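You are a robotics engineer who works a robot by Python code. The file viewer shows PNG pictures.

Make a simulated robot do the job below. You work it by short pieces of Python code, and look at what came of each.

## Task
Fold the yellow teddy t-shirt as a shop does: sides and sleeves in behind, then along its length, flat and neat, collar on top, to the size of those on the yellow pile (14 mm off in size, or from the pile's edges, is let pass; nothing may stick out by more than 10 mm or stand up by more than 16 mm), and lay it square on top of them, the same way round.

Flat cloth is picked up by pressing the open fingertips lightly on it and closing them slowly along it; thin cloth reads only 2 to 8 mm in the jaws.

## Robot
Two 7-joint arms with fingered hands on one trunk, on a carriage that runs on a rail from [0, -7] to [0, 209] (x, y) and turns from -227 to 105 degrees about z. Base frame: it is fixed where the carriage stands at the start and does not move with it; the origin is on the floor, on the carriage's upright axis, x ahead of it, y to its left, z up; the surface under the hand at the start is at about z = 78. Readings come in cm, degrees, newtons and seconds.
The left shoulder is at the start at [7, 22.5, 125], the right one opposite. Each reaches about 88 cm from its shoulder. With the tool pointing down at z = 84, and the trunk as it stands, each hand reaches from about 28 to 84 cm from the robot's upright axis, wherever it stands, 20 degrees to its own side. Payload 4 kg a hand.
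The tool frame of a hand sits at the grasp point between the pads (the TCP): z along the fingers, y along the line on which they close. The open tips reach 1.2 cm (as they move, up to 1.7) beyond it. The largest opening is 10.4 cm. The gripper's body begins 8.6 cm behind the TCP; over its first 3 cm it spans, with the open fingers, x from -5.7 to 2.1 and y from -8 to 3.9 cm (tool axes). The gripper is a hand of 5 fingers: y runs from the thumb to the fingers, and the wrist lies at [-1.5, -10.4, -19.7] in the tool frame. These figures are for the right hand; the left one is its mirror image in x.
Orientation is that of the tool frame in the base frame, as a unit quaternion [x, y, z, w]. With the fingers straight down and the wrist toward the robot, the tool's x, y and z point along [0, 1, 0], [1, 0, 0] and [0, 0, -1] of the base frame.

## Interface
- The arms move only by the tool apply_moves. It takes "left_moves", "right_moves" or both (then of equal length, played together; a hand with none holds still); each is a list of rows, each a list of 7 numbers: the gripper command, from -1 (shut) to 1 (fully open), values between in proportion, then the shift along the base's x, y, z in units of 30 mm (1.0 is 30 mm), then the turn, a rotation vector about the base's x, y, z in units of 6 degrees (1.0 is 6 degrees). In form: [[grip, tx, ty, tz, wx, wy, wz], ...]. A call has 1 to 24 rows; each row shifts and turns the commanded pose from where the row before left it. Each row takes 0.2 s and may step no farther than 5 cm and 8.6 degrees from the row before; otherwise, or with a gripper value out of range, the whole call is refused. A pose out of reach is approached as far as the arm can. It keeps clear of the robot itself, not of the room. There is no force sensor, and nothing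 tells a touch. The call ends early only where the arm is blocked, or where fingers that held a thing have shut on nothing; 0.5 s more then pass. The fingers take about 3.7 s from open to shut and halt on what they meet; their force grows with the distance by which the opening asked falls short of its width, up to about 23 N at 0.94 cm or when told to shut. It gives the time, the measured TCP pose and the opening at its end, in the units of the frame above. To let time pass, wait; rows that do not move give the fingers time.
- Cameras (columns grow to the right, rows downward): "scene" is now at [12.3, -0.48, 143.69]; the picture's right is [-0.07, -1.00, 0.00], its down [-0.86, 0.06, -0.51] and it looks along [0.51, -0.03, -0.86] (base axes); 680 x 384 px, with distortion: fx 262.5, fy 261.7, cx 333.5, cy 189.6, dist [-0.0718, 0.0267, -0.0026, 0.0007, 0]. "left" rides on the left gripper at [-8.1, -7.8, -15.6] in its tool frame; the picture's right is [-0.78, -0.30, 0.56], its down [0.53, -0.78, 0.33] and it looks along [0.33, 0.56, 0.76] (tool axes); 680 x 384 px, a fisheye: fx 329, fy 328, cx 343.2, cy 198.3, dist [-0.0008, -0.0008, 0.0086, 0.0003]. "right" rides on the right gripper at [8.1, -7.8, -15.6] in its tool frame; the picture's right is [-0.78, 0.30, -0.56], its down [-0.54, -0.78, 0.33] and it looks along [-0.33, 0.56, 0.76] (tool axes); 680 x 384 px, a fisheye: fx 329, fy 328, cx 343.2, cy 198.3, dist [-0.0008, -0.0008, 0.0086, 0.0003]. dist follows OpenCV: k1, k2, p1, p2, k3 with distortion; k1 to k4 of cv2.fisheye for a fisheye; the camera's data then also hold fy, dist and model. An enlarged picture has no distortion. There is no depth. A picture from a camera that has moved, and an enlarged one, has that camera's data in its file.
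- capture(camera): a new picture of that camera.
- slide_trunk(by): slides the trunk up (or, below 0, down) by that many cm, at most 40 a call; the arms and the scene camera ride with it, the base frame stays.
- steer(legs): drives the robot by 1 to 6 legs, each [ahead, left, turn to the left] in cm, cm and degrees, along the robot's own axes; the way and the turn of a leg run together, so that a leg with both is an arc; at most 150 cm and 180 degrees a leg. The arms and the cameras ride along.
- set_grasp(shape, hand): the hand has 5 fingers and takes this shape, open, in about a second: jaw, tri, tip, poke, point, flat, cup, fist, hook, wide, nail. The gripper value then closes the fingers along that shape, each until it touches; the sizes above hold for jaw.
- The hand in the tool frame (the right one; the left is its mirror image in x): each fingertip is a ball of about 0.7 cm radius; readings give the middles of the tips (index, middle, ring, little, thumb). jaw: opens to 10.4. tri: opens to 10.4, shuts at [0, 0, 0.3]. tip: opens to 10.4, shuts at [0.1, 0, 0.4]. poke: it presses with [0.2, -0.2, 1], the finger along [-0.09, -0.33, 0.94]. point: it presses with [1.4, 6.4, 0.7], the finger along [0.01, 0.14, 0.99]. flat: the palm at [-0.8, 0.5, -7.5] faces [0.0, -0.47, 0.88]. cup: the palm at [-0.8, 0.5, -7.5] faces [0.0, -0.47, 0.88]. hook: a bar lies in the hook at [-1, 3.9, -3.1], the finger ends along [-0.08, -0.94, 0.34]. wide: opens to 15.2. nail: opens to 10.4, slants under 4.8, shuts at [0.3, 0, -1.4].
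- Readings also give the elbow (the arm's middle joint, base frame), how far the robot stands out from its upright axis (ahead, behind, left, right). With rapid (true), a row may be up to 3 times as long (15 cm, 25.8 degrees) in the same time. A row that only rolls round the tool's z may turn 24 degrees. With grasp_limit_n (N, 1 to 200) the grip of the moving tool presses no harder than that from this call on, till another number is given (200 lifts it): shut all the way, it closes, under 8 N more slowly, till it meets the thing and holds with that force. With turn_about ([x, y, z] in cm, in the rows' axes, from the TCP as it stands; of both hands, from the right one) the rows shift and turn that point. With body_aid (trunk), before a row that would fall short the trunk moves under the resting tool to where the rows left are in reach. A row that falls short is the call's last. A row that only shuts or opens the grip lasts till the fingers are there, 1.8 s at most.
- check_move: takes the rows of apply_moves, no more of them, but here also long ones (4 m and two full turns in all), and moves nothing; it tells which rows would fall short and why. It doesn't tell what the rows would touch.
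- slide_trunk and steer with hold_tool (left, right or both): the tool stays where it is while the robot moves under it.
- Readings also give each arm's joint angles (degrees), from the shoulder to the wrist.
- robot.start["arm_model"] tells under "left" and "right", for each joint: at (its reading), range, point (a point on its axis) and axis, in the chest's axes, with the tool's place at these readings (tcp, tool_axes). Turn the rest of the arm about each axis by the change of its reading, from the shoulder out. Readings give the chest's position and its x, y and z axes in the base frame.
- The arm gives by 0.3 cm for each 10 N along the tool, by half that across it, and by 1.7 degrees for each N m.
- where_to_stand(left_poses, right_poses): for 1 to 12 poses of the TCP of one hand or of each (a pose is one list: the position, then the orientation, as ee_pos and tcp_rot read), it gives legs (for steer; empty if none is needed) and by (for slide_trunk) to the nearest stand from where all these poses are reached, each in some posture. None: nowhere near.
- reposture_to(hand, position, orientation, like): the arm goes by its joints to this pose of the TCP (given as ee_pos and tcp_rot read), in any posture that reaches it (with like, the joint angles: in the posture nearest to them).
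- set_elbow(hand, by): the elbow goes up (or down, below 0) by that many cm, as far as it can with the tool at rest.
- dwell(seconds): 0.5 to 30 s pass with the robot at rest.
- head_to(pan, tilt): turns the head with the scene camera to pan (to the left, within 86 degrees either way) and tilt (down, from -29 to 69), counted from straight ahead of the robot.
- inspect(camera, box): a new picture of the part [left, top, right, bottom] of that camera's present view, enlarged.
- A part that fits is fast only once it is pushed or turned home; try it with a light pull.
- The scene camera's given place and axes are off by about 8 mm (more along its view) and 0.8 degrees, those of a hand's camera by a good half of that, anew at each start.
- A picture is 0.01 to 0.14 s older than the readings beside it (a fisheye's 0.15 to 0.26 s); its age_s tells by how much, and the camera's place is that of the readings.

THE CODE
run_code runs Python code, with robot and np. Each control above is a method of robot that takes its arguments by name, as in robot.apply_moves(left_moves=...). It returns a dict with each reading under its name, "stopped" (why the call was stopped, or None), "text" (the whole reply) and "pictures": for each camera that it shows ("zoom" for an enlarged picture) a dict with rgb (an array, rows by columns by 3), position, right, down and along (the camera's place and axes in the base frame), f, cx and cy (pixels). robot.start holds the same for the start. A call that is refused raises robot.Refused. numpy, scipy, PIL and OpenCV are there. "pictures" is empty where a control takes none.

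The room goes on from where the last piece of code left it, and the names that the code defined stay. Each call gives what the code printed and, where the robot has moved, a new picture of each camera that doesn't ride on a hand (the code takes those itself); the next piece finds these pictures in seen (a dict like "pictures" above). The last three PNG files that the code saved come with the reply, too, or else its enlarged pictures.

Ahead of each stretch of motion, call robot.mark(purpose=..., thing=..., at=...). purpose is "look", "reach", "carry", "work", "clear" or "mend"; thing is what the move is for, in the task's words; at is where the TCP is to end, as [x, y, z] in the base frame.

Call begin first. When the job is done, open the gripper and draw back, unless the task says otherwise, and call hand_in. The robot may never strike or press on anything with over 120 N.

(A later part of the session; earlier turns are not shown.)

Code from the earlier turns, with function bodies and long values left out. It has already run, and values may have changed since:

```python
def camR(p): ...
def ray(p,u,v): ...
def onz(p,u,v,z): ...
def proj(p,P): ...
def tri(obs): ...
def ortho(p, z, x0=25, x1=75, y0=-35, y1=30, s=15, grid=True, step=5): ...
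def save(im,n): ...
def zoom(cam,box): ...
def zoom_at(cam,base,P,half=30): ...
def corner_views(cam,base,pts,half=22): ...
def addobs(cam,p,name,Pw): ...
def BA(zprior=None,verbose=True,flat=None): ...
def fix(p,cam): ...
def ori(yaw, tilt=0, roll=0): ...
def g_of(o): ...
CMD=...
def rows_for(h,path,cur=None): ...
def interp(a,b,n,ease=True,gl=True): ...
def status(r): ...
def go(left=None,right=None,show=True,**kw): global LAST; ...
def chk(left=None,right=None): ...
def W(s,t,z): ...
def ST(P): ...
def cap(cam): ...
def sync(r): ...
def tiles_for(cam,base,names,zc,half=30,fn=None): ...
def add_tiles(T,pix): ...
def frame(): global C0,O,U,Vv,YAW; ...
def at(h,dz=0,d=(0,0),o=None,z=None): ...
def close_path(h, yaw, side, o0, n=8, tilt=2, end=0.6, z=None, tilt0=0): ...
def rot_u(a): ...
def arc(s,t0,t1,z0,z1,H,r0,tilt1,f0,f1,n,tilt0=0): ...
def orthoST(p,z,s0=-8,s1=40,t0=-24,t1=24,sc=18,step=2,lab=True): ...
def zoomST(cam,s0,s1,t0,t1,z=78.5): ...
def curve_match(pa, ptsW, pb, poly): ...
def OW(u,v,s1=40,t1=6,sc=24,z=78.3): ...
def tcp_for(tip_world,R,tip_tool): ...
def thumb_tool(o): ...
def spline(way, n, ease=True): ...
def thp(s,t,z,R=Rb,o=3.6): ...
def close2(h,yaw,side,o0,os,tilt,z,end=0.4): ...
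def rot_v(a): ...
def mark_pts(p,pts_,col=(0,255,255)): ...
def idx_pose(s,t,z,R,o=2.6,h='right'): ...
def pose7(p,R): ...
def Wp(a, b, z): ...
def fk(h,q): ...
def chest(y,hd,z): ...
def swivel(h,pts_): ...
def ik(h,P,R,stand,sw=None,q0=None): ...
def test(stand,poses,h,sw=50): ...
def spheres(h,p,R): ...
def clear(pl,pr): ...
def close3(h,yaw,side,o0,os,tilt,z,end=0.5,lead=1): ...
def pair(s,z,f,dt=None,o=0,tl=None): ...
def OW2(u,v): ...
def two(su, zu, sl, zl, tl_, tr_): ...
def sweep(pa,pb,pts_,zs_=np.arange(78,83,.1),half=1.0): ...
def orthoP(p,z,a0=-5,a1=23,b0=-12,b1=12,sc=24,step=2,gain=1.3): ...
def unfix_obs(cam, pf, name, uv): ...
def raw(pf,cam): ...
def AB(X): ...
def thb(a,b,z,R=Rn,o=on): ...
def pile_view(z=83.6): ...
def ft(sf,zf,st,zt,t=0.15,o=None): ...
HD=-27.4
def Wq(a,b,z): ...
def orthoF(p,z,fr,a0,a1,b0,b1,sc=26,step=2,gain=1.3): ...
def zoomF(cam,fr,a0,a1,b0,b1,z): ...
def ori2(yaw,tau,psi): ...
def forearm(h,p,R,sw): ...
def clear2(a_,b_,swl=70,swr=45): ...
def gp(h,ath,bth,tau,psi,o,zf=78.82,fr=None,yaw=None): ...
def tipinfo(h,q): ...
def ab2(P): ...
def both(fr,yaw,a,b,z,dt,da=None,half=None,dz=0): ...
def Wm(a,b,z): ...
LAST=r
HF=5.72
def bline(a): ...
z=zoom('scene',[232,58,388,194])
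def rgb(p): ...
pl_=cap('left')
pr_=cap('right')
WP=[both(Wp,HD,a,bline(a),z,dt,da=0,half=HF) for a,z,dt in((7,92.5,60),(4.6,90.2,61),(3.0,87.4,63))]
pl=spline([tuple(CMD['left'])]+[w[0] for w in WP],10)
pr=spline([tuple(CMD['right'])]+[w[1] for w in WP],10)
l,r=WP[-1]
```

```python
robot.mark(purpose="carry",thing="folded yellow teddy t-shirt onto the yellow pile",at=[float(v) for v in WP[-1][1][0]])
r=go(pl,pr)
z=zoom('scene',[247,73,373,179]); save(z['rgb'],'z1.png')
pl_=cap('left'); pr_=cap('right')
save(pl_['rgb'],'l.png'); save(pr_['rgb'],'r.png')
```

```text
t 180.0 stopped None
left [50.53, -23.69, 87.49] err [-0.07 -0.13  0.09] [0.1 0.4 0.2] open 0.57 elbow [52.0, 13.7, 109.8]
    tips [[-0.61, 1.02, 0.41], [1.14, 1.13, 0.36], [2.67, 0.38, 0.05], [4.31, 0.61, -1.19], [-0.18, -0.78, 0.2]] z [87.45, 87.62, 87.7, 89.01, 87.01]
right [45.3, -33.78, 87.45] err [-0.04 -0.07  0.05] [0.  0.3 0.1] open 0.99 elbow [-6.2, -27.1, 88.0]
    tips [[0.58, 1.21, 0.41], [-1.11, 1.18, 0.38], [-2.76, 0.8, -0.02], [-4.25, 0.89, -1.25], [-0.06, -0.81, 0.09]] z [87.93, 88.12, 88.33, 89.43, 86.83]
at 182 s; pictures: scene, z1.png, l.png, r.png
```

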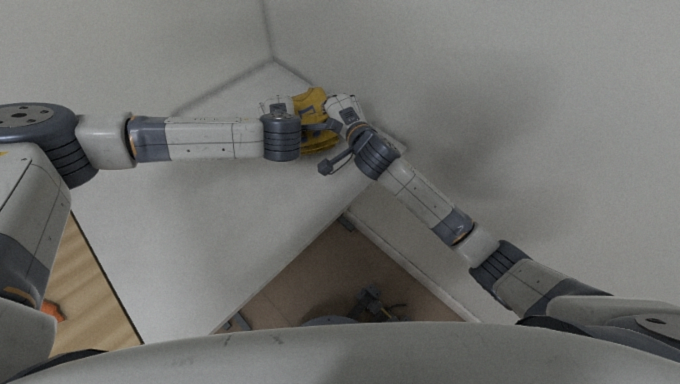

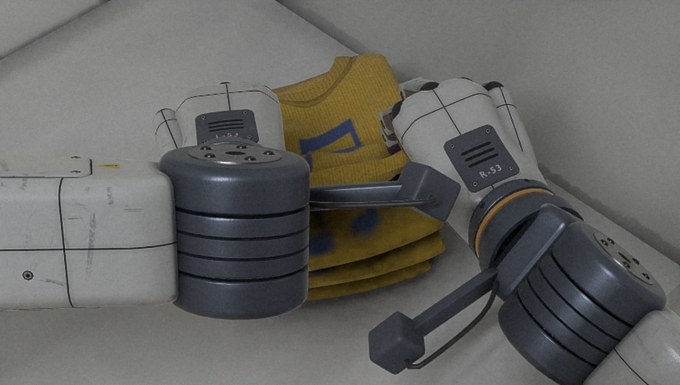

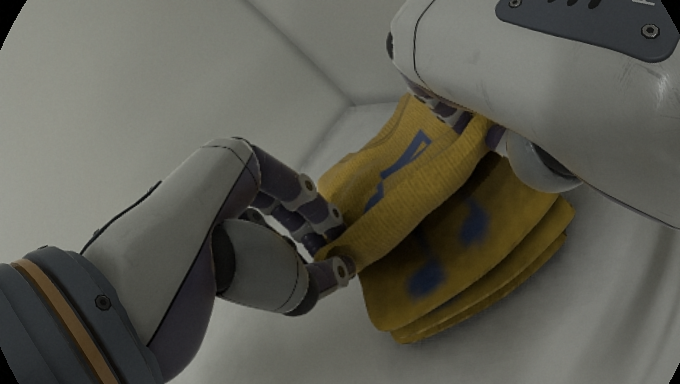

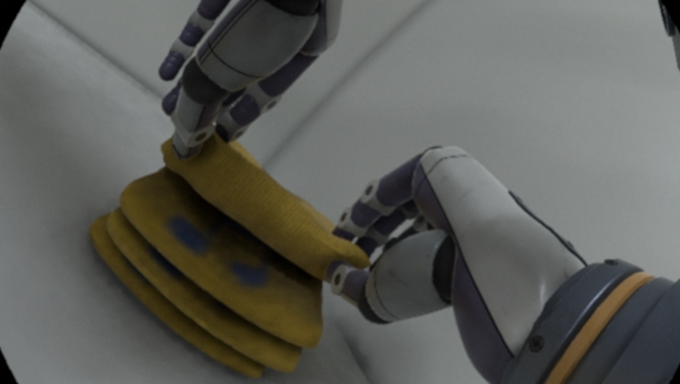

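```python
zs=fix(zoom('scene',[280,78,350,134]),'scene') 
save(zs['rgb'],'z1.png')
zl=fix(zoom('left',[300,80,600,350]),'left'); save(zl['rgb'],'l.png')
zr=fix(zoom('right',[80,120,400,384]),'right'); save(zr['rgb'],'r.png')
print(zs['rgb'].shape,zl['rgb'].shape,zr['rgb'].shape)
for nm,p in(('s',zs),('l',zl),('r',zr)):
    print(nm,[ (q,np.round(proj(p,Wp(*q)),0)) for q in((16.9,4.6,85.3),(17.2,-3.85,85.3),(15.3,-7.6,85),(-0.5,6.3,83.2),(-0.5,-7.6,83.2),(-0.5,0,83.2))])
```

```text
(385, 680, 3) (680, 680, 3) (680, 680, 3)
s [((16.9, 4.6, 85.3), array([[110., 136.]])), ((17.2, -3.85, 85.3), array([[301.,  94.]])), ((15.3, -7.6, 85), array([[397., 112.]])), ((-0.5, 6.3, 83.2), array([[162., 480.]])), ((-0.5, -7.6, 83.2), array([[506., 403.]])), ((-0.5, 0, 83.2), array([[321., 445.]]))]
l [((16.9, 4.6, 85.3), array([[ 74., 236.]])), ((17.2, -3.85, 85.3), array([[189., 132.]])), ((15.3, -7.6, 85), array([[266.,  95.]])), ((-0.5, 6.3, 83.2), array([[143., 542.]])), ((-0.5, -7.6, 83.2), array([[544., 291.]])), ((-0.5, 0, 83.2), array([[301., 443.]]))]
r [((16.9, 4.6, 85.3), array([[424., 137.]])), ((17.2, -3.85, 85.3), array([[524., 223.]])), ((15.3, -7.6, 85), array([[563., 270.]])), ((-0.5, 6.3, 83.2), array([[180., 205.]])), ((-0.5, -7.6, 83.2), array([[542., 468.]])), ((-0.5, 0, 83.2), array([[361., 337.]]))]
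at 187 s; pictures: z1.png, l.png, r.png
```

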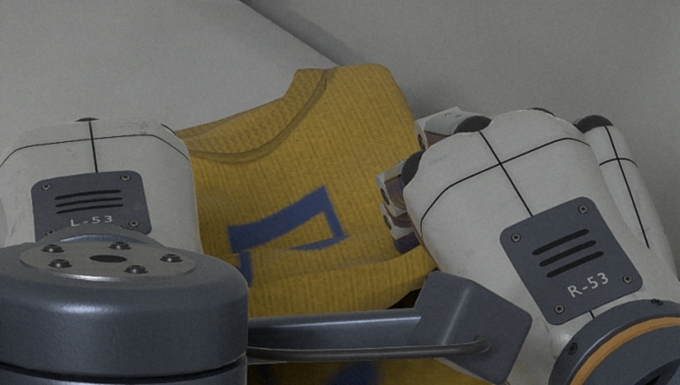

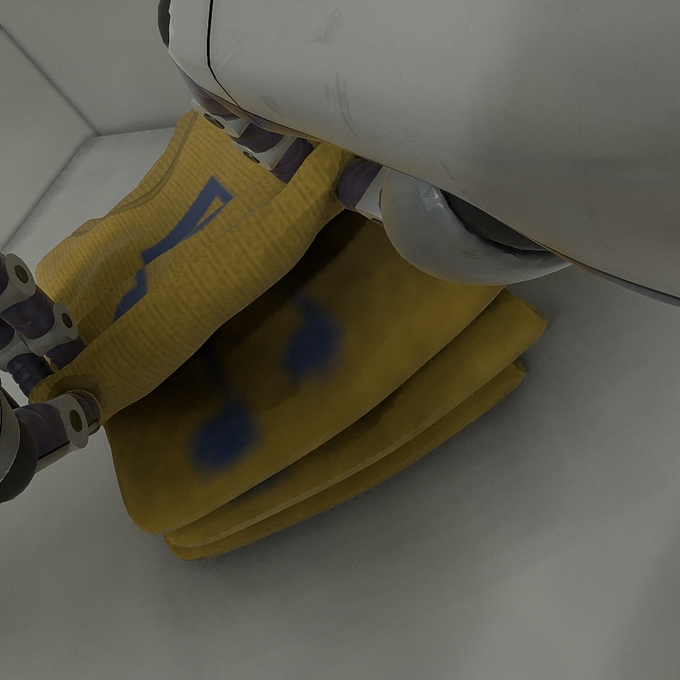

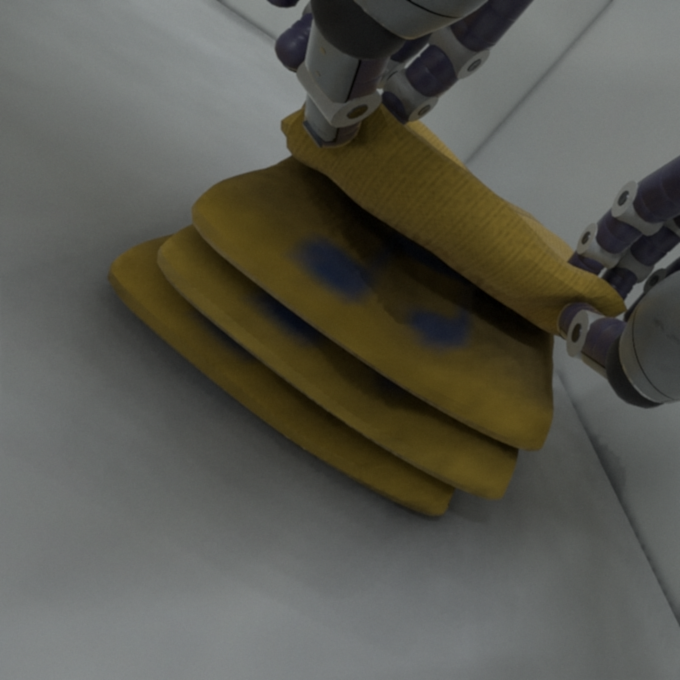

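```python
def T(obs):
    X=tri(obs)
    if isinstance(X,tuple): X,e=X[0],X[1:]
    else: e=None
    return np.round(AB(X),2),round(float(X[2]),2),e
print('R collar tip',T([(zs,298,69),(zl,193,110)]))
for z in (85,85.5,86,86.5):
    print(z,'scene tipR',np.round(AB(onz(zs,298,69,z)),2),'cornerR',np.round(AB(onz(zs,384,65,z)),2),'side',np.round(AB(onz(zs,414,115,z)),2),'| left tipR',np.round(AB(onz(zl,193,110,z)),2),'tipL',np.round(AB(onz(zl,88,220,z)),2),'cornerL',np.round(AB(onz(zl,36,266,z)),2))
print('near L corner',T([(zl,143,532),(zr,193,210)]))
print('near R corner',T([(zl,503,288),(zr,541,449)]))
print('2nd near R corner',T([(zl,547,321),(zr,501,498)]))
print('3rd near R corner',T([(zl,526,373),(zr,441,516)]))
print('2nd near L corner',T([(zl,167,541),(zr,159,255)]))
print('3rd near L corner',T([(zl,185,559),(zr,110,275)]))
print('note L',T([(zl,223,440),(zr,335,268)]),'note R',T([(zl,313,340),(zr,438,328)]))
```

```text
R collar tip (array([19.43, -4.53]), 85.0, ([0.31844419056989337, 0.31844419056990186],))
85 scene tipR [19.26 -4.2 ] cornerR [18.47 -7.91] side [14.9  -8.26] | left tipR [19.7  -4.85] tipL [17.86  3.56] cornerL [17.8   7.81]
85.5 scene tipR [18.62 -4.08] cornerR [17.83 -7.75] side [14.3  -8.09] | left tipR [18.57 -4.76] tipL [16.79  3.33] cornerL [16.73  7.43]
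86 scene tipR [17.97 -3.95] cornerR [17.19 -7.59] side [13.69 -7.93] | left tipR [17.44 -4.67] tipL [15.73  3.11] cornerL [15.67  7.05]
86.5 scene tipR [17.32 -3.82] cornerR [16.55 -7.42] side [13.09 -7.76] | left tipR [16.3  -4.59] tipL [14.66  2.88] cornerL [14.6   6.66]
near L corner (array([-0.17,  6.15]), 83.13, ([0.07715623702710507, 0.07715623702711771],))
near R corner (array([-0.17, -7.07]), 83.64, ([0.1578757440105937, 0.15787574401058643],))
2nd near R corner (array([ 0.23, -7.73]), 80.82, ([0.011315932400879726, 0.011315932400899634],))
3rd near R corner (array([ 0.45, -6.67]), 78.64, ([0.00908254142158031, 0.009082541421591787],))
2nd near L corner (array([0.54, 6.43]), 80.83, ([0.18243946208493173, 0.18243946208493078],))
3rd near L corner (array([0.75, 7.06]), 79.0, ([0.024030997445177425, 0.024030997445171915],))
note L (array([0.67, 2.06]), 83.84, ([0.01720527440581824, 0.017205274405811682],)) note R (array([ 2.43, -2.11]), 83.4, ([0.053816724416694314, 0.05381672441670489],))
at 187 s; pictures: none, as the robot has not moved
```

```python
zl2=fix(zoom('left',[290,100,510,320]),'left'); save(zl2['rgb'],'l.png')
zr2=fix(zoom('right',[150,110,390,350]),'right'); save(zr2['rgb'],'r.png')
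for nm,p in(('l',zl2),('r',zr2)):
    print(nm,[ (q,np.round(proj(p,Wp(*q)),0)) for q in((2.84,5.4,87.4),(3.16,-6.04,87.4),(3,0,87.4),(1,0,88),(1,7,88),(1,-7.5,88))])
```

```text
l [((2.84, 5.4, 87.4), array([[140., 467.]])), ((3.16, -6.04, 87.4), array([[597., 106.]])), ((3, 0, 87.4), array([[336., 312.]])), ((1, 0, 88), array([[351., 355.]])), ((1, 7, 88), array([[ 72., 561.]])), ((1, -7.5, 88), array([[740.,  67.]]))]
r [((2.84, 5.4, 87.4), array([[183.,  89.]])), ((3.16, -6.04, 87.4), array([[559., 401.]])), ((3, 0, 87.4), array([[374., 248.]])), ((1, 0, 88), array([[378., 250.]])), ((1, 7, 88), array([[94., 11.]])), ((1, -7.5, 88), array([[629., 462.]]))]
at 191 s; pictures: l.png, r.png
```

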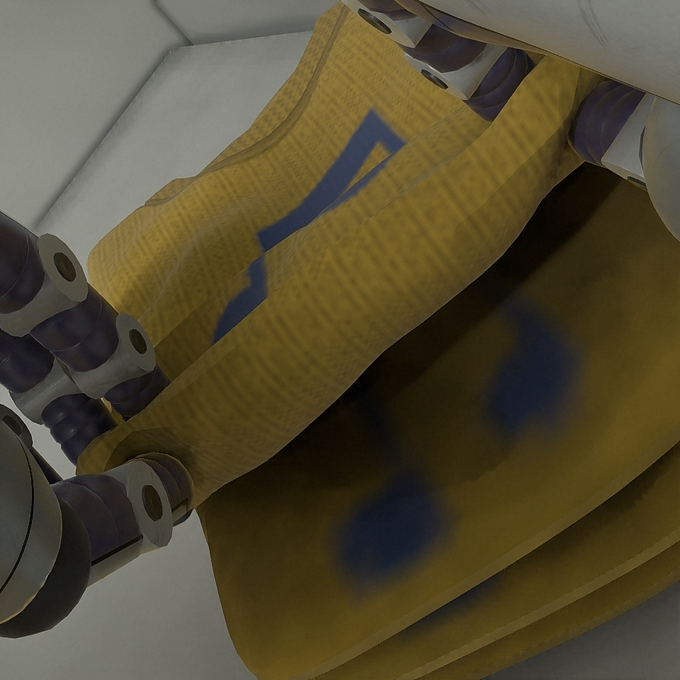

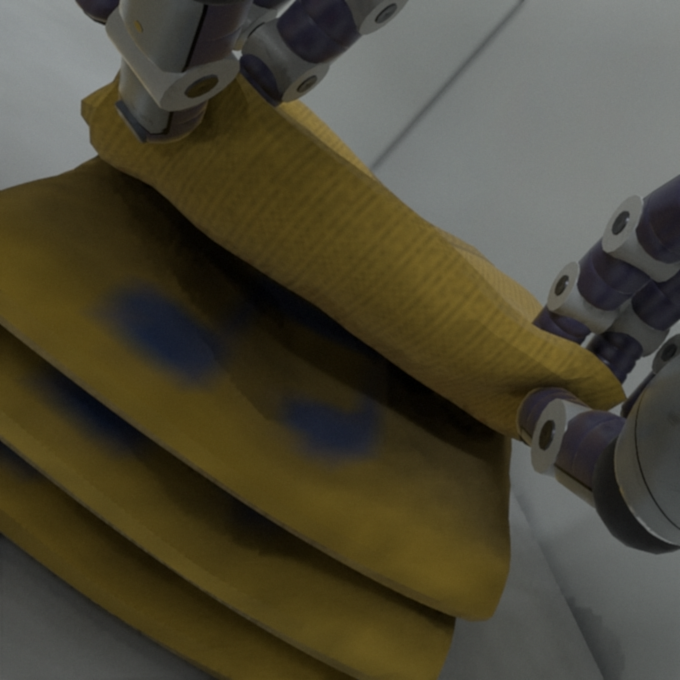

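```python
WP=[both(Wp,HD,a,b,z,dt,da=0,half=HF) for a,b,z,dt in((2.1,-0.3,86.7,65),(1.3,-0.3,85.7,67))]
pl=spline([tuple(CMD['left'])]+[w[0] for w in WP],5)
pr=spline([tuple(CMD['right'])]+[w[1] for w in WP],5)
c=chk(pl,pr); print(clear(pl,pr))
if 'every row is in reach' in c['text']:
    robot.mark(purpose="carry",thing="folded yellow teddy t-shirt onto the yellow pile",at=[float(v) for v in WP[-1][1][0]])
    r=go(pl,pr)
    zs=fix(zoom('scene',[280,78,350,134]),'scene'); save(zs['rgb'],'z1.png')
    zl=fix(zoom('left',[300,80,600,350]),'left'); save(zl['rgb'],'l.png')
    zr=fix(zoom('right',[80,120,400,384]),'right'); save(zr['rgb'],'r.png')
```

```text
every row is in reach
left fingertips at the last pose, as now bent (base frame): [[49.6, -23.9, 85.8], [50.6, -22.5, 86.0], [50.8, -20.8, 86.1], [51.4, -19.3, 87.4], [48.5, -22.5, 85.3]]
right fingertips at the last pose, as now bent (base frame): [[45.1, -32.7, 86.3], [44.5, -34.2, 86.5], [43.3, -35.5, 86.6], [42.0, -36.6, 87.7], [43.4, -32.8, 85.1]]
[np.float64(1.6), np.float64(1.6), np.float64(1.6), np.float64(1.6), np.float64(1.6)]
t 196.1 stopped None
left [49.08, -22.83, 85.87] err [-0.04 -0.12  0.17] [-0.  -0.1  0.2] open 0.54 elbow [51.5, 13.4, 108.1]
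    tips [[-0.6, 1.06, 0.43], [1.14, 1.13, 0.36], [2.67, 0.38, 0.05], [4.31, 0.61, -1.19], [-0.18, -0.78, 0.2]] z [85.91, 86.1, 86.13, 87.44, 85.34]
right [43.85, -32.88, 85.77] err [-0.01 -0.01  0.07] [-0.2  0.   0.1] open 0.99 elbow [-8.2, -23.6, 86.0]
    tips [[0.58, 1.21, 0.41], [-1.11, 1.18, 0.38], [-2.76, 0.8, -0.02], [-4.25, 0.89, -1.25], [-0.06, -0.81, 0.09]] z [86.33, 86.54, 86.71, 87.77, 85.11]
at 198 s; pictures: scene, z1.png, l.png, r.png
```

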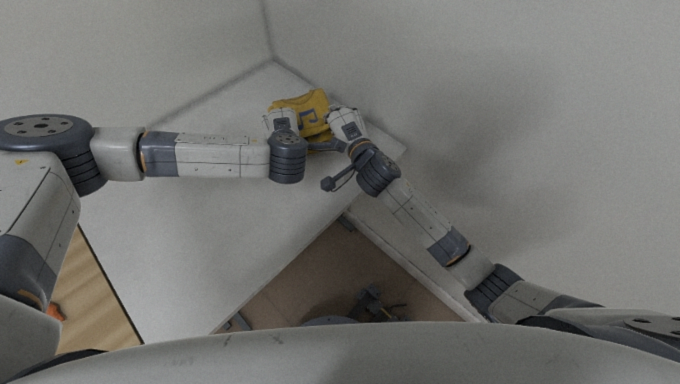

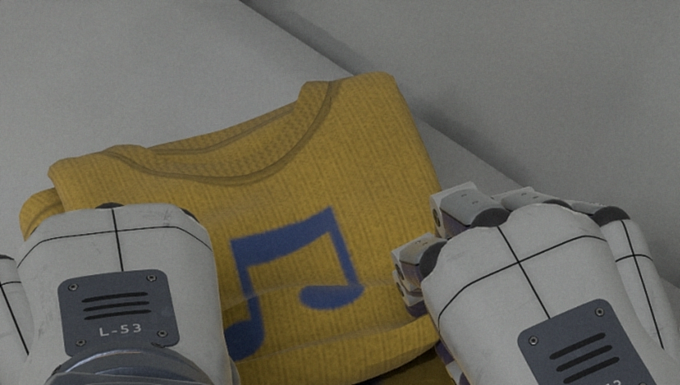

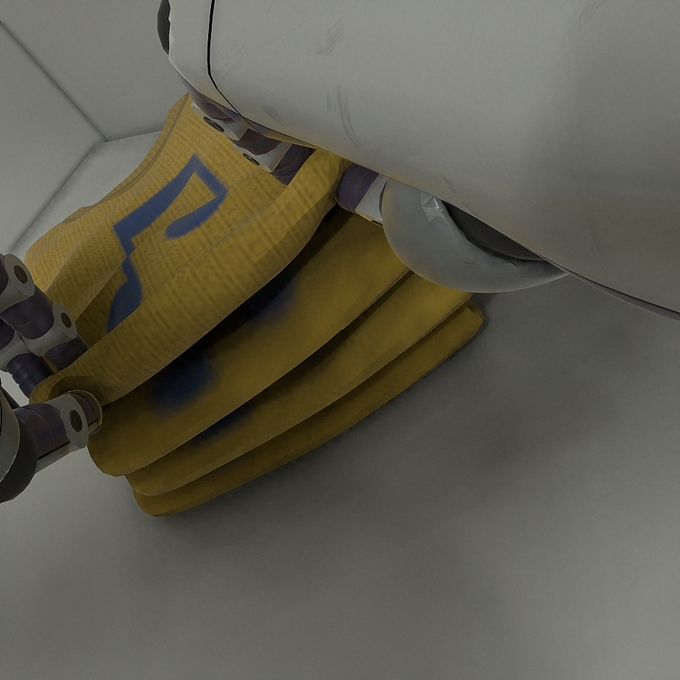

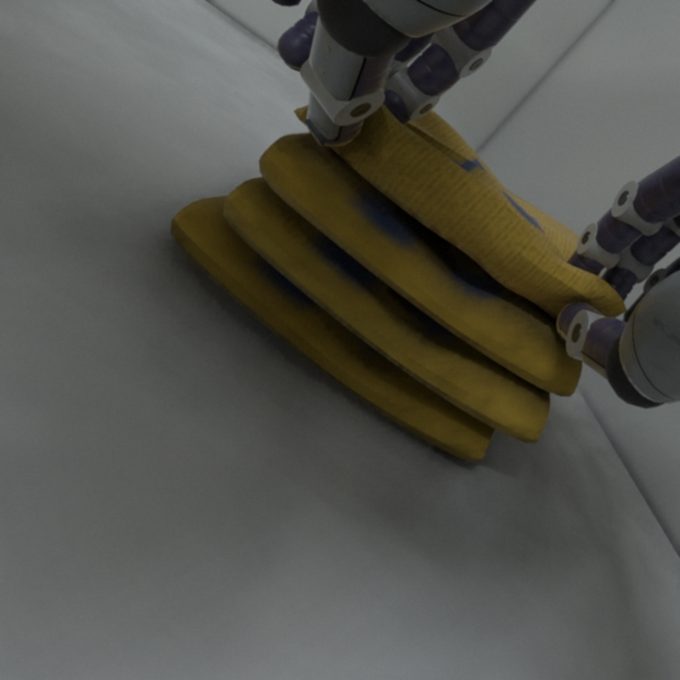

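```python
zs2=fix(zoom('scene',[262,80,342,125]),'scene')
im=zs2['rgb'].copy()
import cv2
im=np.clip(im.astype(float)*1.4,0,255).astype(np.uint8)
for q in((16.9,4.6,83.4),(17.2,-3.85,83.4),(14.5,7.5,83.3),(15.3,-7.6,83.3),(10,7.1,83.3),(10,-7.6,83.3)):
    u,v=proj(zs2,Wp(*q))[0]; cv2.circle(im,(int(u),int(v)),3,(255,0,0),-1)
    u,v=proj(zs2,Wp(q[0],q[1],85.5))[0]; cv2.circle(im,(int(u),int(v)),3,(0,255,255),-1)
save(cv2.resize(im,None,fx=1.5,fy=1.5),'z1.png')
for z in (84.5,85,85.5,86,86.5):
    print(z,'tipR',np.round(AB(onz(zs,304,82,z)),2),'cornerR',np.round(AB(onz(zs,390,73,z)),2),'side',np.round(AB(onz(zs,438,185,z)),2),'tipL',np.round(AB(onz(zs,125,146,z)),2),'cornerL',np.round(AB(onz(zs,50,166,z)),2),'lowL',np.round(AB(onz(zs,20,212,z)),2))
print('note TR',T([(zs,331,207),(zl,195,154)]),'note TL',T([(zs,231,239),(zl,114,226)]))
print('collar tipR',T([(zs,306,82),(zl,186,95)]))
print('near L corner',T([(zl,105,474),(zr,261,165)]))
```

```text
84.5 tipR [19.   -4.37] cornerR [18.53 -8.19] side [10.95 -8.17] tipL [17.07  4.04] cornerL [16.72  7.34] lowL [14.27  9.03]
85 tipR [18.36 -4.25] cornerR [17.89 -8.03] side [10.39 -8.01] tipL [16.45  4.08] cornerL [16.11  7.35] lowL [13.68  9.03]
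85.5 tipR [17.72 -4.12] cornerR [17.26 -7.86] side [ 9.83 -7.84] tipL [15.83  4.12] cornerL [15.49  7.36] lowL [13.09  9.02]
86 tipR [17.09 -3.99] cornerR [16.62 -7.7 ] side [ 9.27 -7.68] tipL [15.22  4.17] cornerL [14.87  7.38] lowL [12.5   9.02]
86.5 tipR [16.45 -3.87] cornerR [15.99 -7.53] side [ 8.71 -7.51] tipL [14.6   4.21] cornerL [14.26  7.39] lowL [11.9   9.01]
note TR (array([ 8.95, -3.09]), 86.27, ([0.026796020578459888, 0.026796020578461012],)) note TL (array([7.83, 1.28]), 86.69, ([0.014898936428296197, 0.01489893642829218],))
collar tipR (array([18.  , -4.61]), 85.37, ([0.35739271137948764, 0.3573927113794744],))
near L corner (array([0.04, 6.19]), 82.92, ([0.1646595622130991, 0.16465956221308348],))
at 202 s; pictures: z1.png
```

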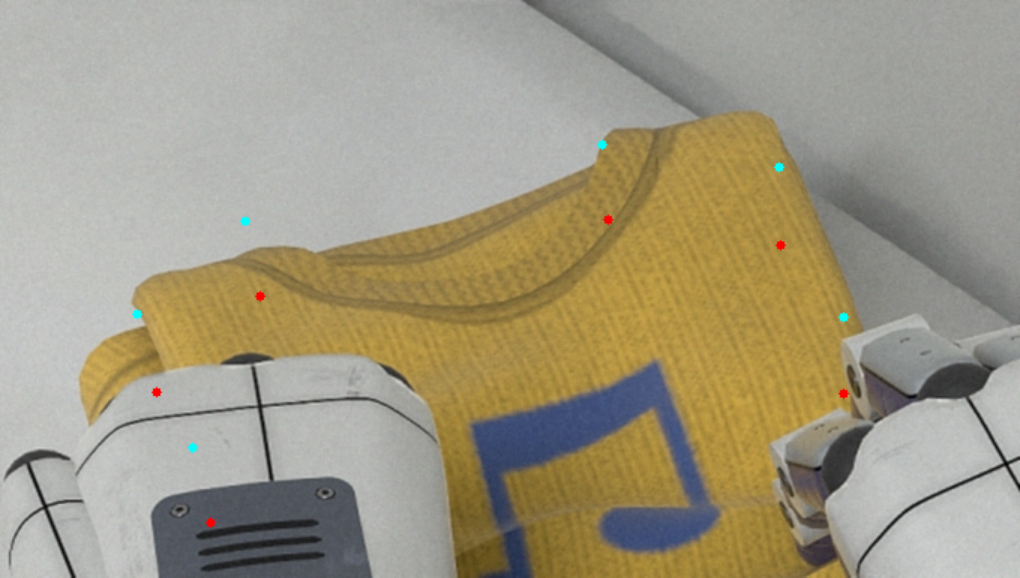

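```python
zs3=fix(zoom('scene',[280,110,350,160]),'scene')
im=np.clip(zs3['rgb'].astype(float)*1.5,0,255).astype(np.uint8)
for a in (-1,0,1,2,3):
  for b in (-6,-4,-2,0,2):
    u,v=proj(zs3,Wp(a,b,85.3))[0]; cv2.circle(im,(int(u),int(v)),2,(0,255,255) if a else (255,0,0),-1)
save(cv2.resize(im,None,fx=1.5,fy=1.5),'z1.png')
im=np.clip(zr['rgb'].astype(float)*1.7,0,255).astype(np.uint8)
for a,z,c in ((0,84.3,(255,0,0)),(1,84.3,(0,255,0)),(2,84.3,(0,255,255))):
  for b in (-6,-4,-2,0,2,4,6):
    u,v=proj(zr,Wp(a,b,z))[0]; cv2.circle(im,(int(u),int(v)),2,c,-1)
save(im,'r.png')
zl2=fix(zoom('left',[270,150,430,310]),'left'); save(np.clip(zl2['rgb'].astype(float)*1.6,0,255).astype(np.uint8),'l.png')
```

```text
at 202 s; pictures: z1.png, r.png, l.png
```

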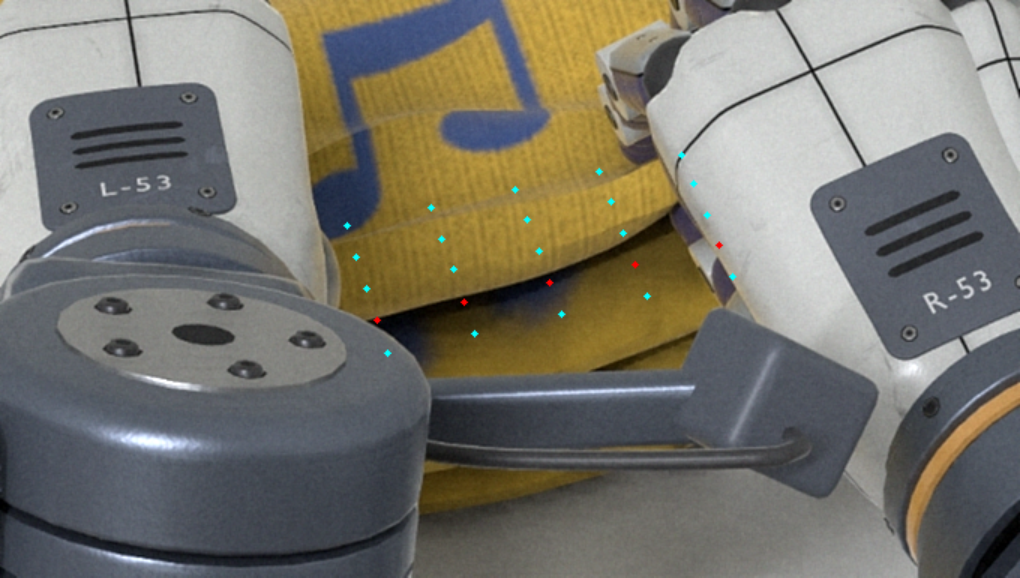

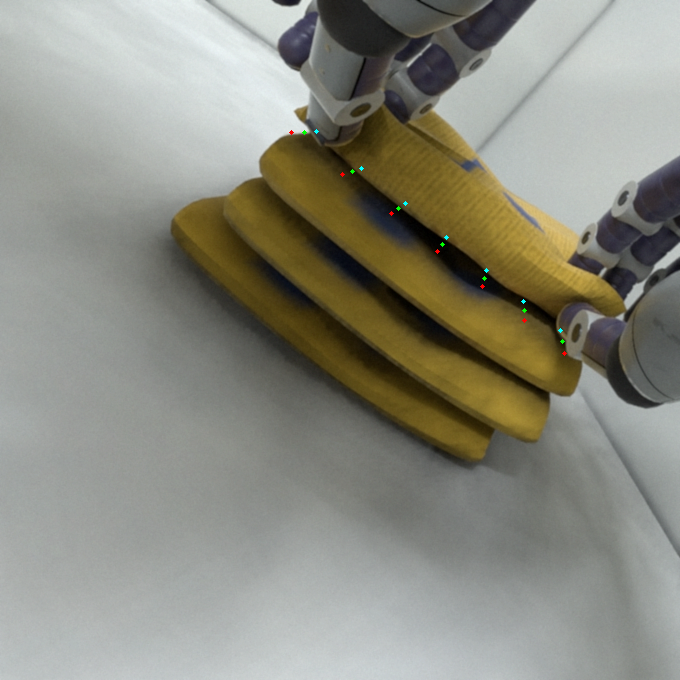

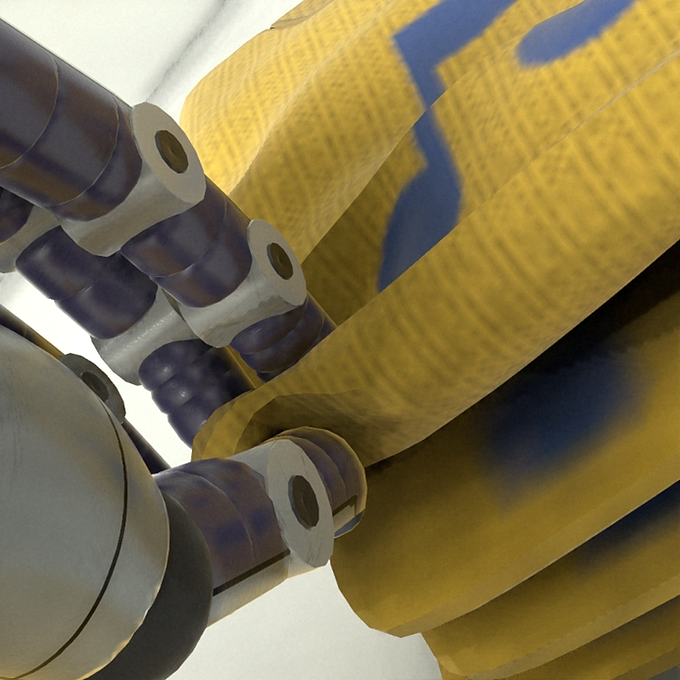

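```python
sc=fix(cap('scene'),'scene')
for uv in((273,60),(150,128),(406,151),(220,330),(78,222),(143,343)):
    print(uv,np.round(onz(sc,uv[0],uv[1],78.1),1))
print(sc['position'],AB(sc['position']))
for yaw,tilt in((-119,45),(-119,30),(-105,45),(-105,30),(-90,45),(-90,30),(-75,40)):
    R=ori(yaw,tilt)
    way=[tuple(CMD['left']),(Wp(-3,7,88),CMD['left'][1],3.0),(Wp(2,15,92),ori((yaw-27)/2,35),2.0),(Wp(13,14,86),R,0.0),(Wp(13,8,84.3),R,0.0)]
    p=spline(way,22)
    try:
        import io,contextlib
        with contextlib.redirect_stdout(io.StringIO()):
            c=chk(p,None)
        print(yaw,tilt,c['text'][:260].replace('\n',' | '))
    except Exception as e: print(yaw,tilt,'ERR',e)
am=robot.start['arm_model']['left']
print(am if not isinstance(am,dict) else {k:(v if k!='joints' else [(j['range']) for j in v]) for k,v in am.items()})
```

```text
(273, 60) [ 88.8 -47.6  78.1]
(150, 128) [88.8  1.  78.1]
(406, 151) [ 27.3 -46.2  78.1]
(220, 330) [26.5 16.5 78.1]
(78, 222) [71.5 28.3 78.1]
(143, 343) [35.2 28.6 78.1]
[  9.27861393   3.00253047 135.5277723 ] [-46.17697251   8.59286601]
-119 45 left hand would fall short: row 20 (row 20: joint 4 at its end (1 is at the shoulder); short by 1.7 cm and 0.0 degrees; the last pose is in reach with the trunk moved by -5.0 cm; with body_aid the robot looks for a place from which the rows are in reach) | left 
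-119 30 every row is in reach | left fingertips at the last pose, as now bent (base frame): [[59.6, -27.0, 84.6], [61.1, -27.8, 84.6], [62.9, -27.9, 84.6], [64.5, -28.3, 85.7], [60.9, -25.7, 83.8]]
-105 45 every row is in reach | left fingertips at the last pose, as now bent (base frame): [[59.8, -27.2, 84.9], [61.4, -27.6, 84.9], [63.2, -27.3, 84.7], [64.9, -27.0, 85.7], [60.7, -25.9, 83.7]]
-105 30 every row is in reach | left fingertips at the last pose, as now bent (base frame): [[59.8, -27.2, 84.6], [61.5, -27.7, 84.6], [63.2, -27.3, 84.6], [64.9, -27.3, 85.7], [60.8, -25.7, 83.8]]
-90 45 every row is in reach | left fingertips at the last pose, as now bent (base frame): [[60.1, -27.4, 84.9], [61.8, -27.4, 84.9], [63.4, -26.6, 84.7], [65.0, -25.9, 85.7], [60.6, -25.9, 83.7]]
-90 30 every row is in reach | left fingertips at the last pose, as now bent (base frame): [[60.1, -27.5, 84.6], [61.8, -27.5, 84.6], [63.4, -26.7, 84.6], [65.0, -26.2, 85.7], [60.6, -25.7, 83.8]]
-75 40 every row is in reach | left fingertips at the last pose, as now bent (base frame): [[60.4, -27.5, 84.8], [62.0, -27.1, 84.8], [63.4, -25.9, 84.7], [64.8, -24.9, 85.7], [60.5, -25.8, 83.7]]
{'at': [60.17, 52.67, -44.56, 125.61, 53.5, -97.79, 54.75], 'range': [[-66.0, 170.0], [-23.0, 147.0], [-147.0, 147.0], [2.0, 144.0], [-164.0, 164.0], [-115.0, 115.0], [-172.0, 172.0]], 'point': [[7.0, 15.5, 0.0], [7.0, 22.5, 0.0], [12.36, 30.61, -3.08], [26.56, 48.68, -9.57], [32.24, 41.19, -5.03], [40.4, 23.59, 4.81], [43.72, 23.6, 0.42]], 'axis': [[0.0, -1.0, 0.0], [0.4975, 0.0, 0.8675], [-0.5261, -0.7951, 0.3017], [0.1425, -0.4321, -0.8905], [-0.3753, 0.8089, -0.4526], [-0.6515, -0.5775, -0.4919], [-0.6023, -0.0005, 0.7983]], 'slides': [False, False, False, False, False, False, False], 'tcp': [50.86, 22.1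, -14.91], 'tool_axes': [[-0.0006, 1.0, 0.0001], [1.0, 0.0006, 0.0006], [0.0006, 0.0001, -1.0]]}
at 202 s; pictures: scene
```

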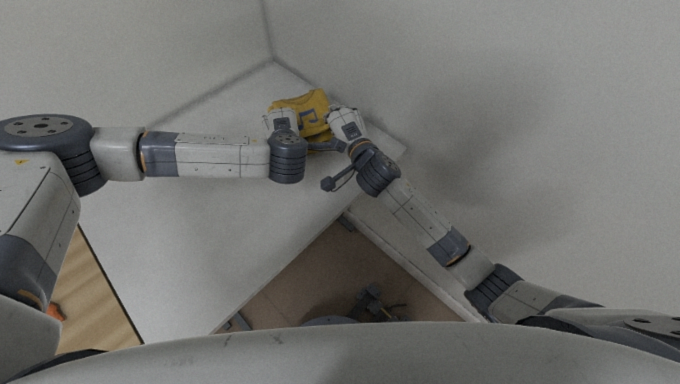

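```python
L0=CMD['left'];R0=CMD['right']
ah=Wp(1,0,0)-Wp(0,0,0); bh=Wp(0,1,0)-Wp(0,0,0); up=np.array([0,0,1.])
L1=(L0[0]-0.3*ah-0.3*up,L0[1],0.0); R1=(R0[0]-0.85*ah-0.25*up+0.1*bh,R0[1],0.0)
pl=interp(tuple(L0),L1,3); pr=interp(tuple(R0),R1,3)
robot.mark(purpose="carry",thing="folded yellow teddy t-shirt onto the yellow pile",at=[float(v) for v in R1[0]])
r=go(pl,pr)
L2=(L1[0]-0.6*ah+0.45*up,L0[1],3.2); R2=(R1[0]-0.5*ah+0.45*up,R0[1],3.6)
L3=(L2[0]-4.2*ah+0.5*up+0.5*bh,L0[1],3.2); R3=(R2[0]-3.8*ah+0.3*up-0.3*bh,R0[1],3.6)
pl=interp(L1,L2,6,False)+[L2]+interp(L2,L3,5); pr=interp(R1,R2,6,False)+[R2]+interp(R2,R3,5)
print([round(p[2],1) for p in pl]); print(clear(pl,pr))
c=chk(pl,pr)
if 'every row is in reach' in c['text']:
    robot.mark(purpose="clear",thing="yellow teddy t-shirt on the pile",at=[float(v) for v in R3[0]])
    r=go(pl,pr)
zs=fix(zoom('scene',[255,80,365,165]),'scene'); save(zs['rgb'],'z1.png')
zl=fix(zoom('left',[240,40,560,360]),'left'); save(zl['rgb'],'l.png')
zr=fix(zoom('right',[120,60,440,380]),'right'); save(zr['rgb'],'r.png')
```

```text
t 202.7 stopped None
left [48.86, -22.73, 85.73] err [-0.   -0.16  0.33] [-0.1 -0.2  0.3] open 0.54 elbow [51.4, 13.4, 107.9]
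    tips [[-0.6, 1.06, 0.43], [1.14, 1.13, 0.36], [2.67, 0.38, 0.05], [4.31, 0.61, -1.19], [-0.18, -0.78, 0.2]] z [85.78, 85.96, 86.0, 87.3, 85.2]
right [43.11, -32.43, 85.54] err [-0.05 -0.06  0.09] [-0.2  0.   0.1] open 0.99 elbow [-9.0, -23.1, 85.8]
    tips [[0.58, 1.21, 0.41], [-1.11, 1.18, 0.38], [-2.76, 0.8, -0.02], [-4.25, 0.89, -1.25], [-0.06, -0.81, 0.09]] z [86.1, 86.31, 86.48, 87.54, 84.88]
[0.5, 1.1, 1.6, 2.1, 2.7, 3.2, 3.2, 3.2, 3.2, 3.2, 3.2, 3.2]
[np.float64(1.4), np.float64(1.4), np.float64(1.4), np.float64(1.4), np.float64(1.4), np.float64(1.4), np.float64(1.4), np.float64(1.5), np.float64(1.7), np.float64(1.9), np.float64(2.0), np.float64(1.9)]
every row is in reach
left fingertips at the last pose, as now bent (base frame): [[45.5, -21.0, 86.6], [46.4, -19.6, 86.7], [46.6, -17.8, 86.8], [47.2, -16.4, 88.1], [44.2, -19.6, 86.0]]
right fingertips at the last pose, as now bent (base frame): [[40.5, -30.3, 86.8], [39.9, -31.9, 87.0], [38.7, -33.2, 87.1], [37.4, -34.2, 88.2], [38.8, -30.5, 85.6]]
t 206.1 stopped None
left [44.81, -19.91, 86.49] err [-0.1  -0.11  0.14] [0.1 0.2 0.2] open 3.33 elbow [51.3, 13.5, 107.8]
    tips [[-0.61, 2.29, 0.43], [1.13, 2.34, 0.42], [2.69, 2.3, 0.01], [4.29, 2.41, -1.25], [0.07, -2.41, 0.32]] z [87.06, 87.18, 87.62, 88.89, 85.16]
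right [39.16, -30.59, 86.3] err [-0.1  -0.04  0.1 ] [-0.2  0.   0.1] open 3.51 elbow [-12.8, -22.2, 85.6]
    tips [[0.62, 2.52, 0.45], [-1.07, 2.4, 0.43], [-2.69, 2.53, -0.06], [-4.28, 2.72, -1.2], [0.01, -2.56, 0.3]] z [87.81, 87.94, 88.55, 89.63, 84.19]
at 206 s; pictures: scene, z1.png, l.png, r.png
```

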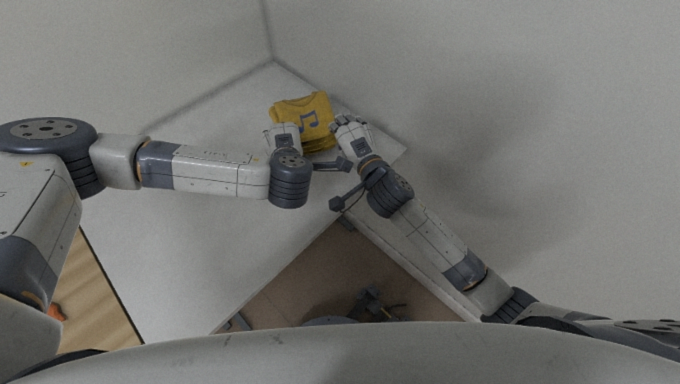

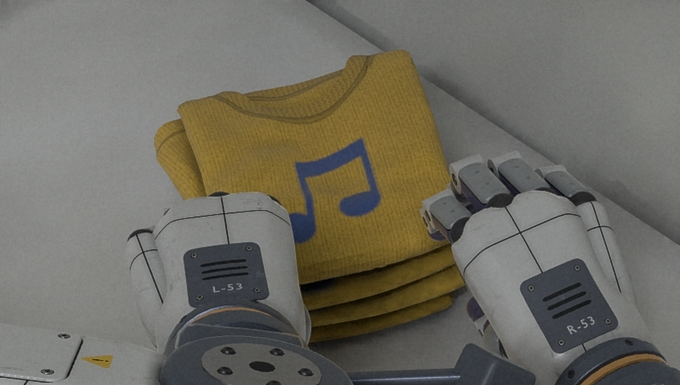

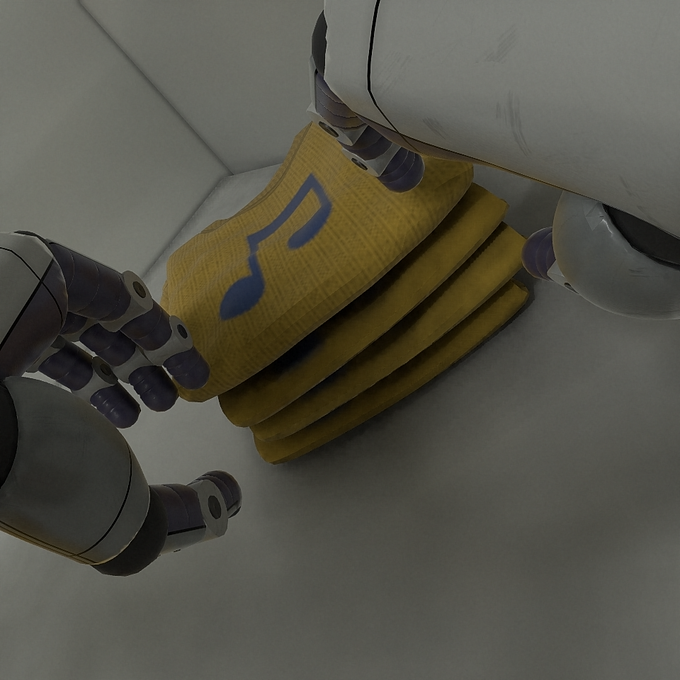

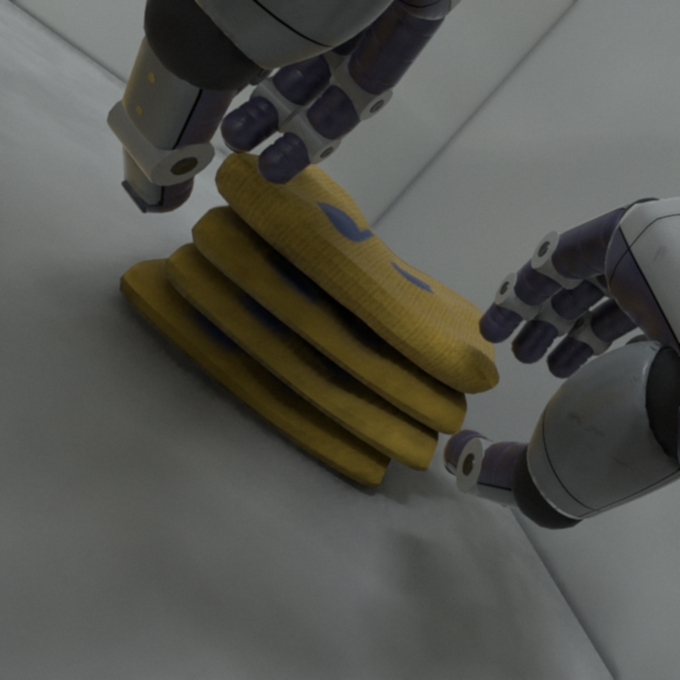

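```python
L0=tuple(CMD['left']);R0=tuple(CMD['right'])
wl=[L0,(Wp(-4.5,11,90),ori(-40,30),2.8),(Wp(1,17.5,91.5),ori(-68,35),2.0),(Wp(10.5,17.5,89),ori(-100,38),1.0)]
wr=[R0,(Wp(-5.0,-7.5,90),R0[1],3.6),(Wp(-5.0,-9.5,95),R0[1],3.6),(Wp(-4.5,-11,99),R0[1],3.6)]
pl=spline(wl,16); pr=spline(wr,16)
print(clear(pl,pr))
c=chk(pl,pr)
print(swivel.__doc__,test.__doc__)
```

```text
[np.float64(1.7), np.float64(1.9), np.float64(2.5), np.float64(3.4), np.float64(4.9), np.float64(7.5), np.float64(10.9), np.float64(14.6), np.float64(18.2), np.float64(21.5), np.float64(24.5), np.float64(26.8), np.float64(27.7), np.float64(28.5), np.float64(29.2), np.float64(29.7)]
every row is in reach
left fingertips at the last pose, as now bent (base frame): [[62.1, -18.7, 90.2], [63.8, -19.0, 90.2], [65.4, -19.0, 90.6], [67.1, -18.7, 91.6], [63.4, -15.1, 87.4]]
right fingertips at the last pose, as now bent (base frame): [[38.3, -34.3, 100.6], [37.7, -35.9, 100.8], [36.8, -37.2, 101.3], [35.6, -38.3, 102.4], [34.7, -34.0, 96.9]]
None None
at 206 s; pictures: scene
```

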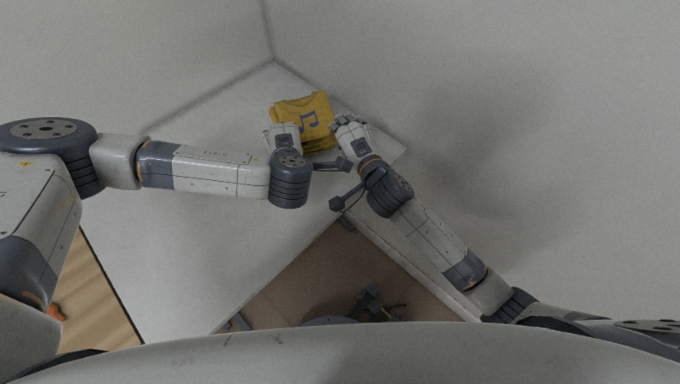

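```python
robot.mark(purpose="reach",thing="the hem corner that sticks out of the folded t-shirt",at=[float(v) for v in wl[-1][0]])
r=go(pl,pr)
zs=fix(zoom('scene',[258,84,354,160]),'scene'); save(np.clip(zs['rgb']*1.3,0,255).astype(np.uint8),'z1.png')
zl=fix(zoomF('left',Wp,-3,20,-9,10,84),'left') ; save(np.clip(zl['rgb']*1.5,0,255).astype(np.uint8),'l.png')
zr=fix(zoomF('right',Wp,-3,20,-9,10,84),'right'); save(np.clip(zr['rgb']*1.5,0,255).astype(np.uint8),'r.png')
```

```text
t 210.0 stopped None
left [63.1, -16.79, 89.1] err [-0.07 -0.11  0.1 ] [ 0.1 -0.  -0.2] open 0.99 elbow [50.89, 29.5, 103.3]
    tips [[-0.64, 1.21, 0.51], [1.05, 1.24, 0.5], [2.69, 1.3, -0.02], [4.27, 1.5, -1.28], [0.0, -1.34, 0.31]] z [89.44, 89.47, 89.91, 91.03, 88.03]
right [36.22, -34.36, 99.08] err [-0.01 -0.02  0.08] [-0.2  0.   0.1] open 3.51 elbow [-13.3, -31.8, 91.5]
    tips [[0.62, 2.52, 0.45], [-1.07, 2.4, 0.43], [-2.69, 2.53, -0.06], [-4.28, 2.72, -1.2], [0.01, -2.56, 0.3]] z [100.59, 100.72, 101.33, 102.41, 96.97]
at 210 s; pictures: scene, z1.png, l.png, r.png
```

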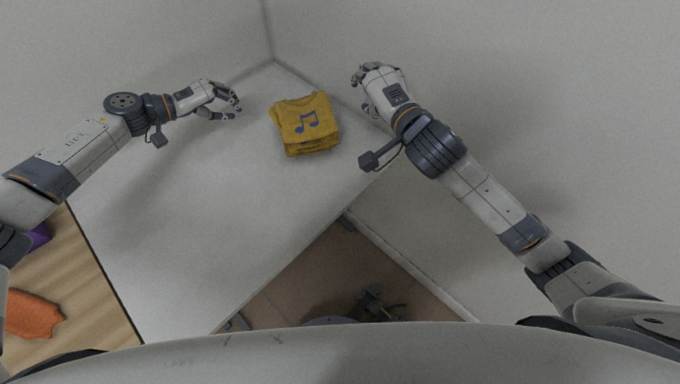

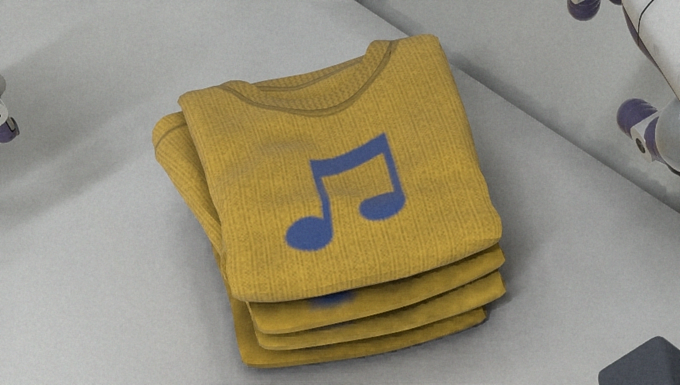

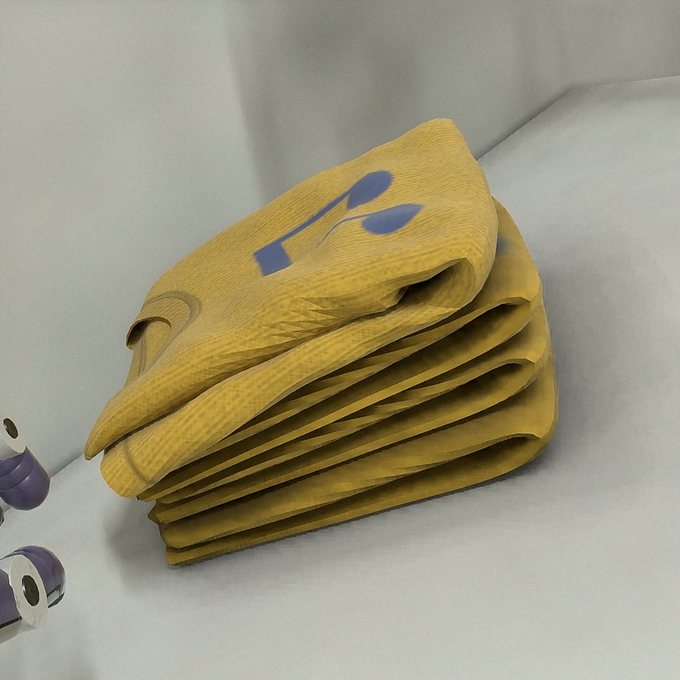

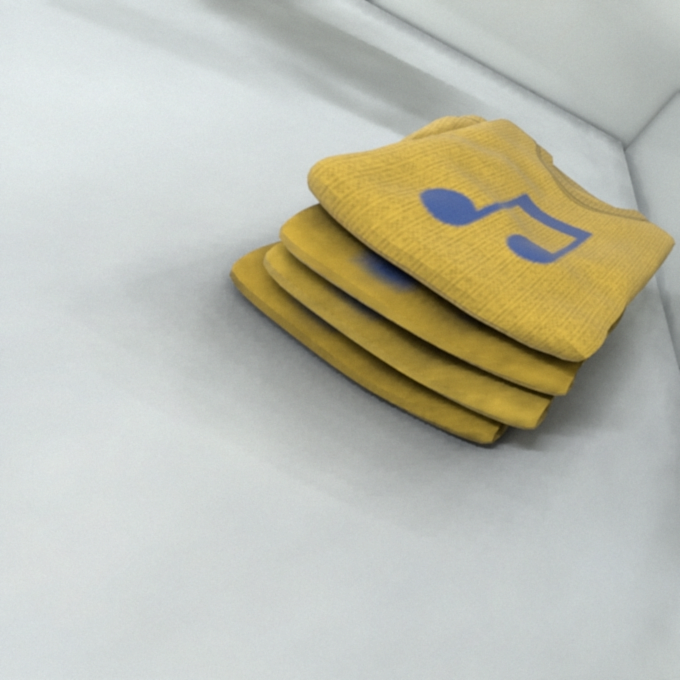

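```python
zs2=fix(zoom('scene',[262,92,302,138]),'scene'); save(np.clip(zs2['rgb']*1.4,0,255).astype(np.uint8),'z1.png')
zl2=fix(zoomF('left',Wp,8,18,6,10,84),'left') ; save(np.clip(zl2['rgb']*1.6,0,255).astype(np.uint8),'l.png')
o=orthoP(zs,85.3)
save(o,'o.png')
print('shoulder L',T([(zs,179,98),(zl,87,458)]))
print('hem L',T([(zs,154,130),(zl,112,480)]), T([(zl,112,480),(zr,440,120)]))
print('near L',T([(zs,233,296),(zl,478,290),(zr,309,180)]))
print('near R',T([(zs,501,238),(zl,447,120),(zr,588,357)]))
print('far R',T([(zs,436,37),(zr,674,243)]))
print('tip R',T([(zs,372,42),(zl,128,343)]))
print('note TR',T([(zs,385,133),(zr,591,235)]),'note TL',T([(zs,311,160),(zr,525,194),(zl,262,276)]))
print('note headL',T([(zs,308,234),(zr,447,206),(zl,390,219)]),'note headR',T([(zs,381,207),(zr,530,249),(zl,370,188)]))
```

```text
shoulder L (array([15.19,  6.99]), 85.16, ([0.19983854485713035, 0.19983854485712796],))
hem L (array([13.51,  8.79]), 84.74, ([0.17993813564387579, 0.17993813564386757],)) (array([12.25, 10.  ]), 84.84, ([0.48664015575195774, 0.48664015575197156],))
near L (array([-0.19,  7.41]), 85.22, ([0.4223259154699773, 0.19164180626004765, 0.3293027821114817],))
near R (array([-0.74, -6.75]), 85.9, ([0.2916234045423559, 0.12289339088104957, 0.2510395363192057],))
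far R (array([14.97, -7.77]), 86.23, ([0.30861343087131476, 0.3086134308713152],))
tip R (array([17.07, -4.78]), 84.81, ([0.3027461670087298, 0.3027461670087505],))
note TR (array([ 7.15, -2.75]), 86.97, ([0.3213794826147633, 0.3213794826147556],)) note TL (array([6.61, 1.6 ]), 86.69, ([0.4157142177985716, 0.3341873041708864, 0.1824340575728953],))
note headL (array([1.45, 2.97]), 86.74, ([0.40973643752325517, 0.34458102163666654, 0.14976760581491327],)) note headR (array([ 2.19, -1.11]), 86.81, ([0.35565576430003637, 0.2917269952585648, 0.19426974944884143],))
at 210 s; pictures: z1.png, l.png, o.png
```

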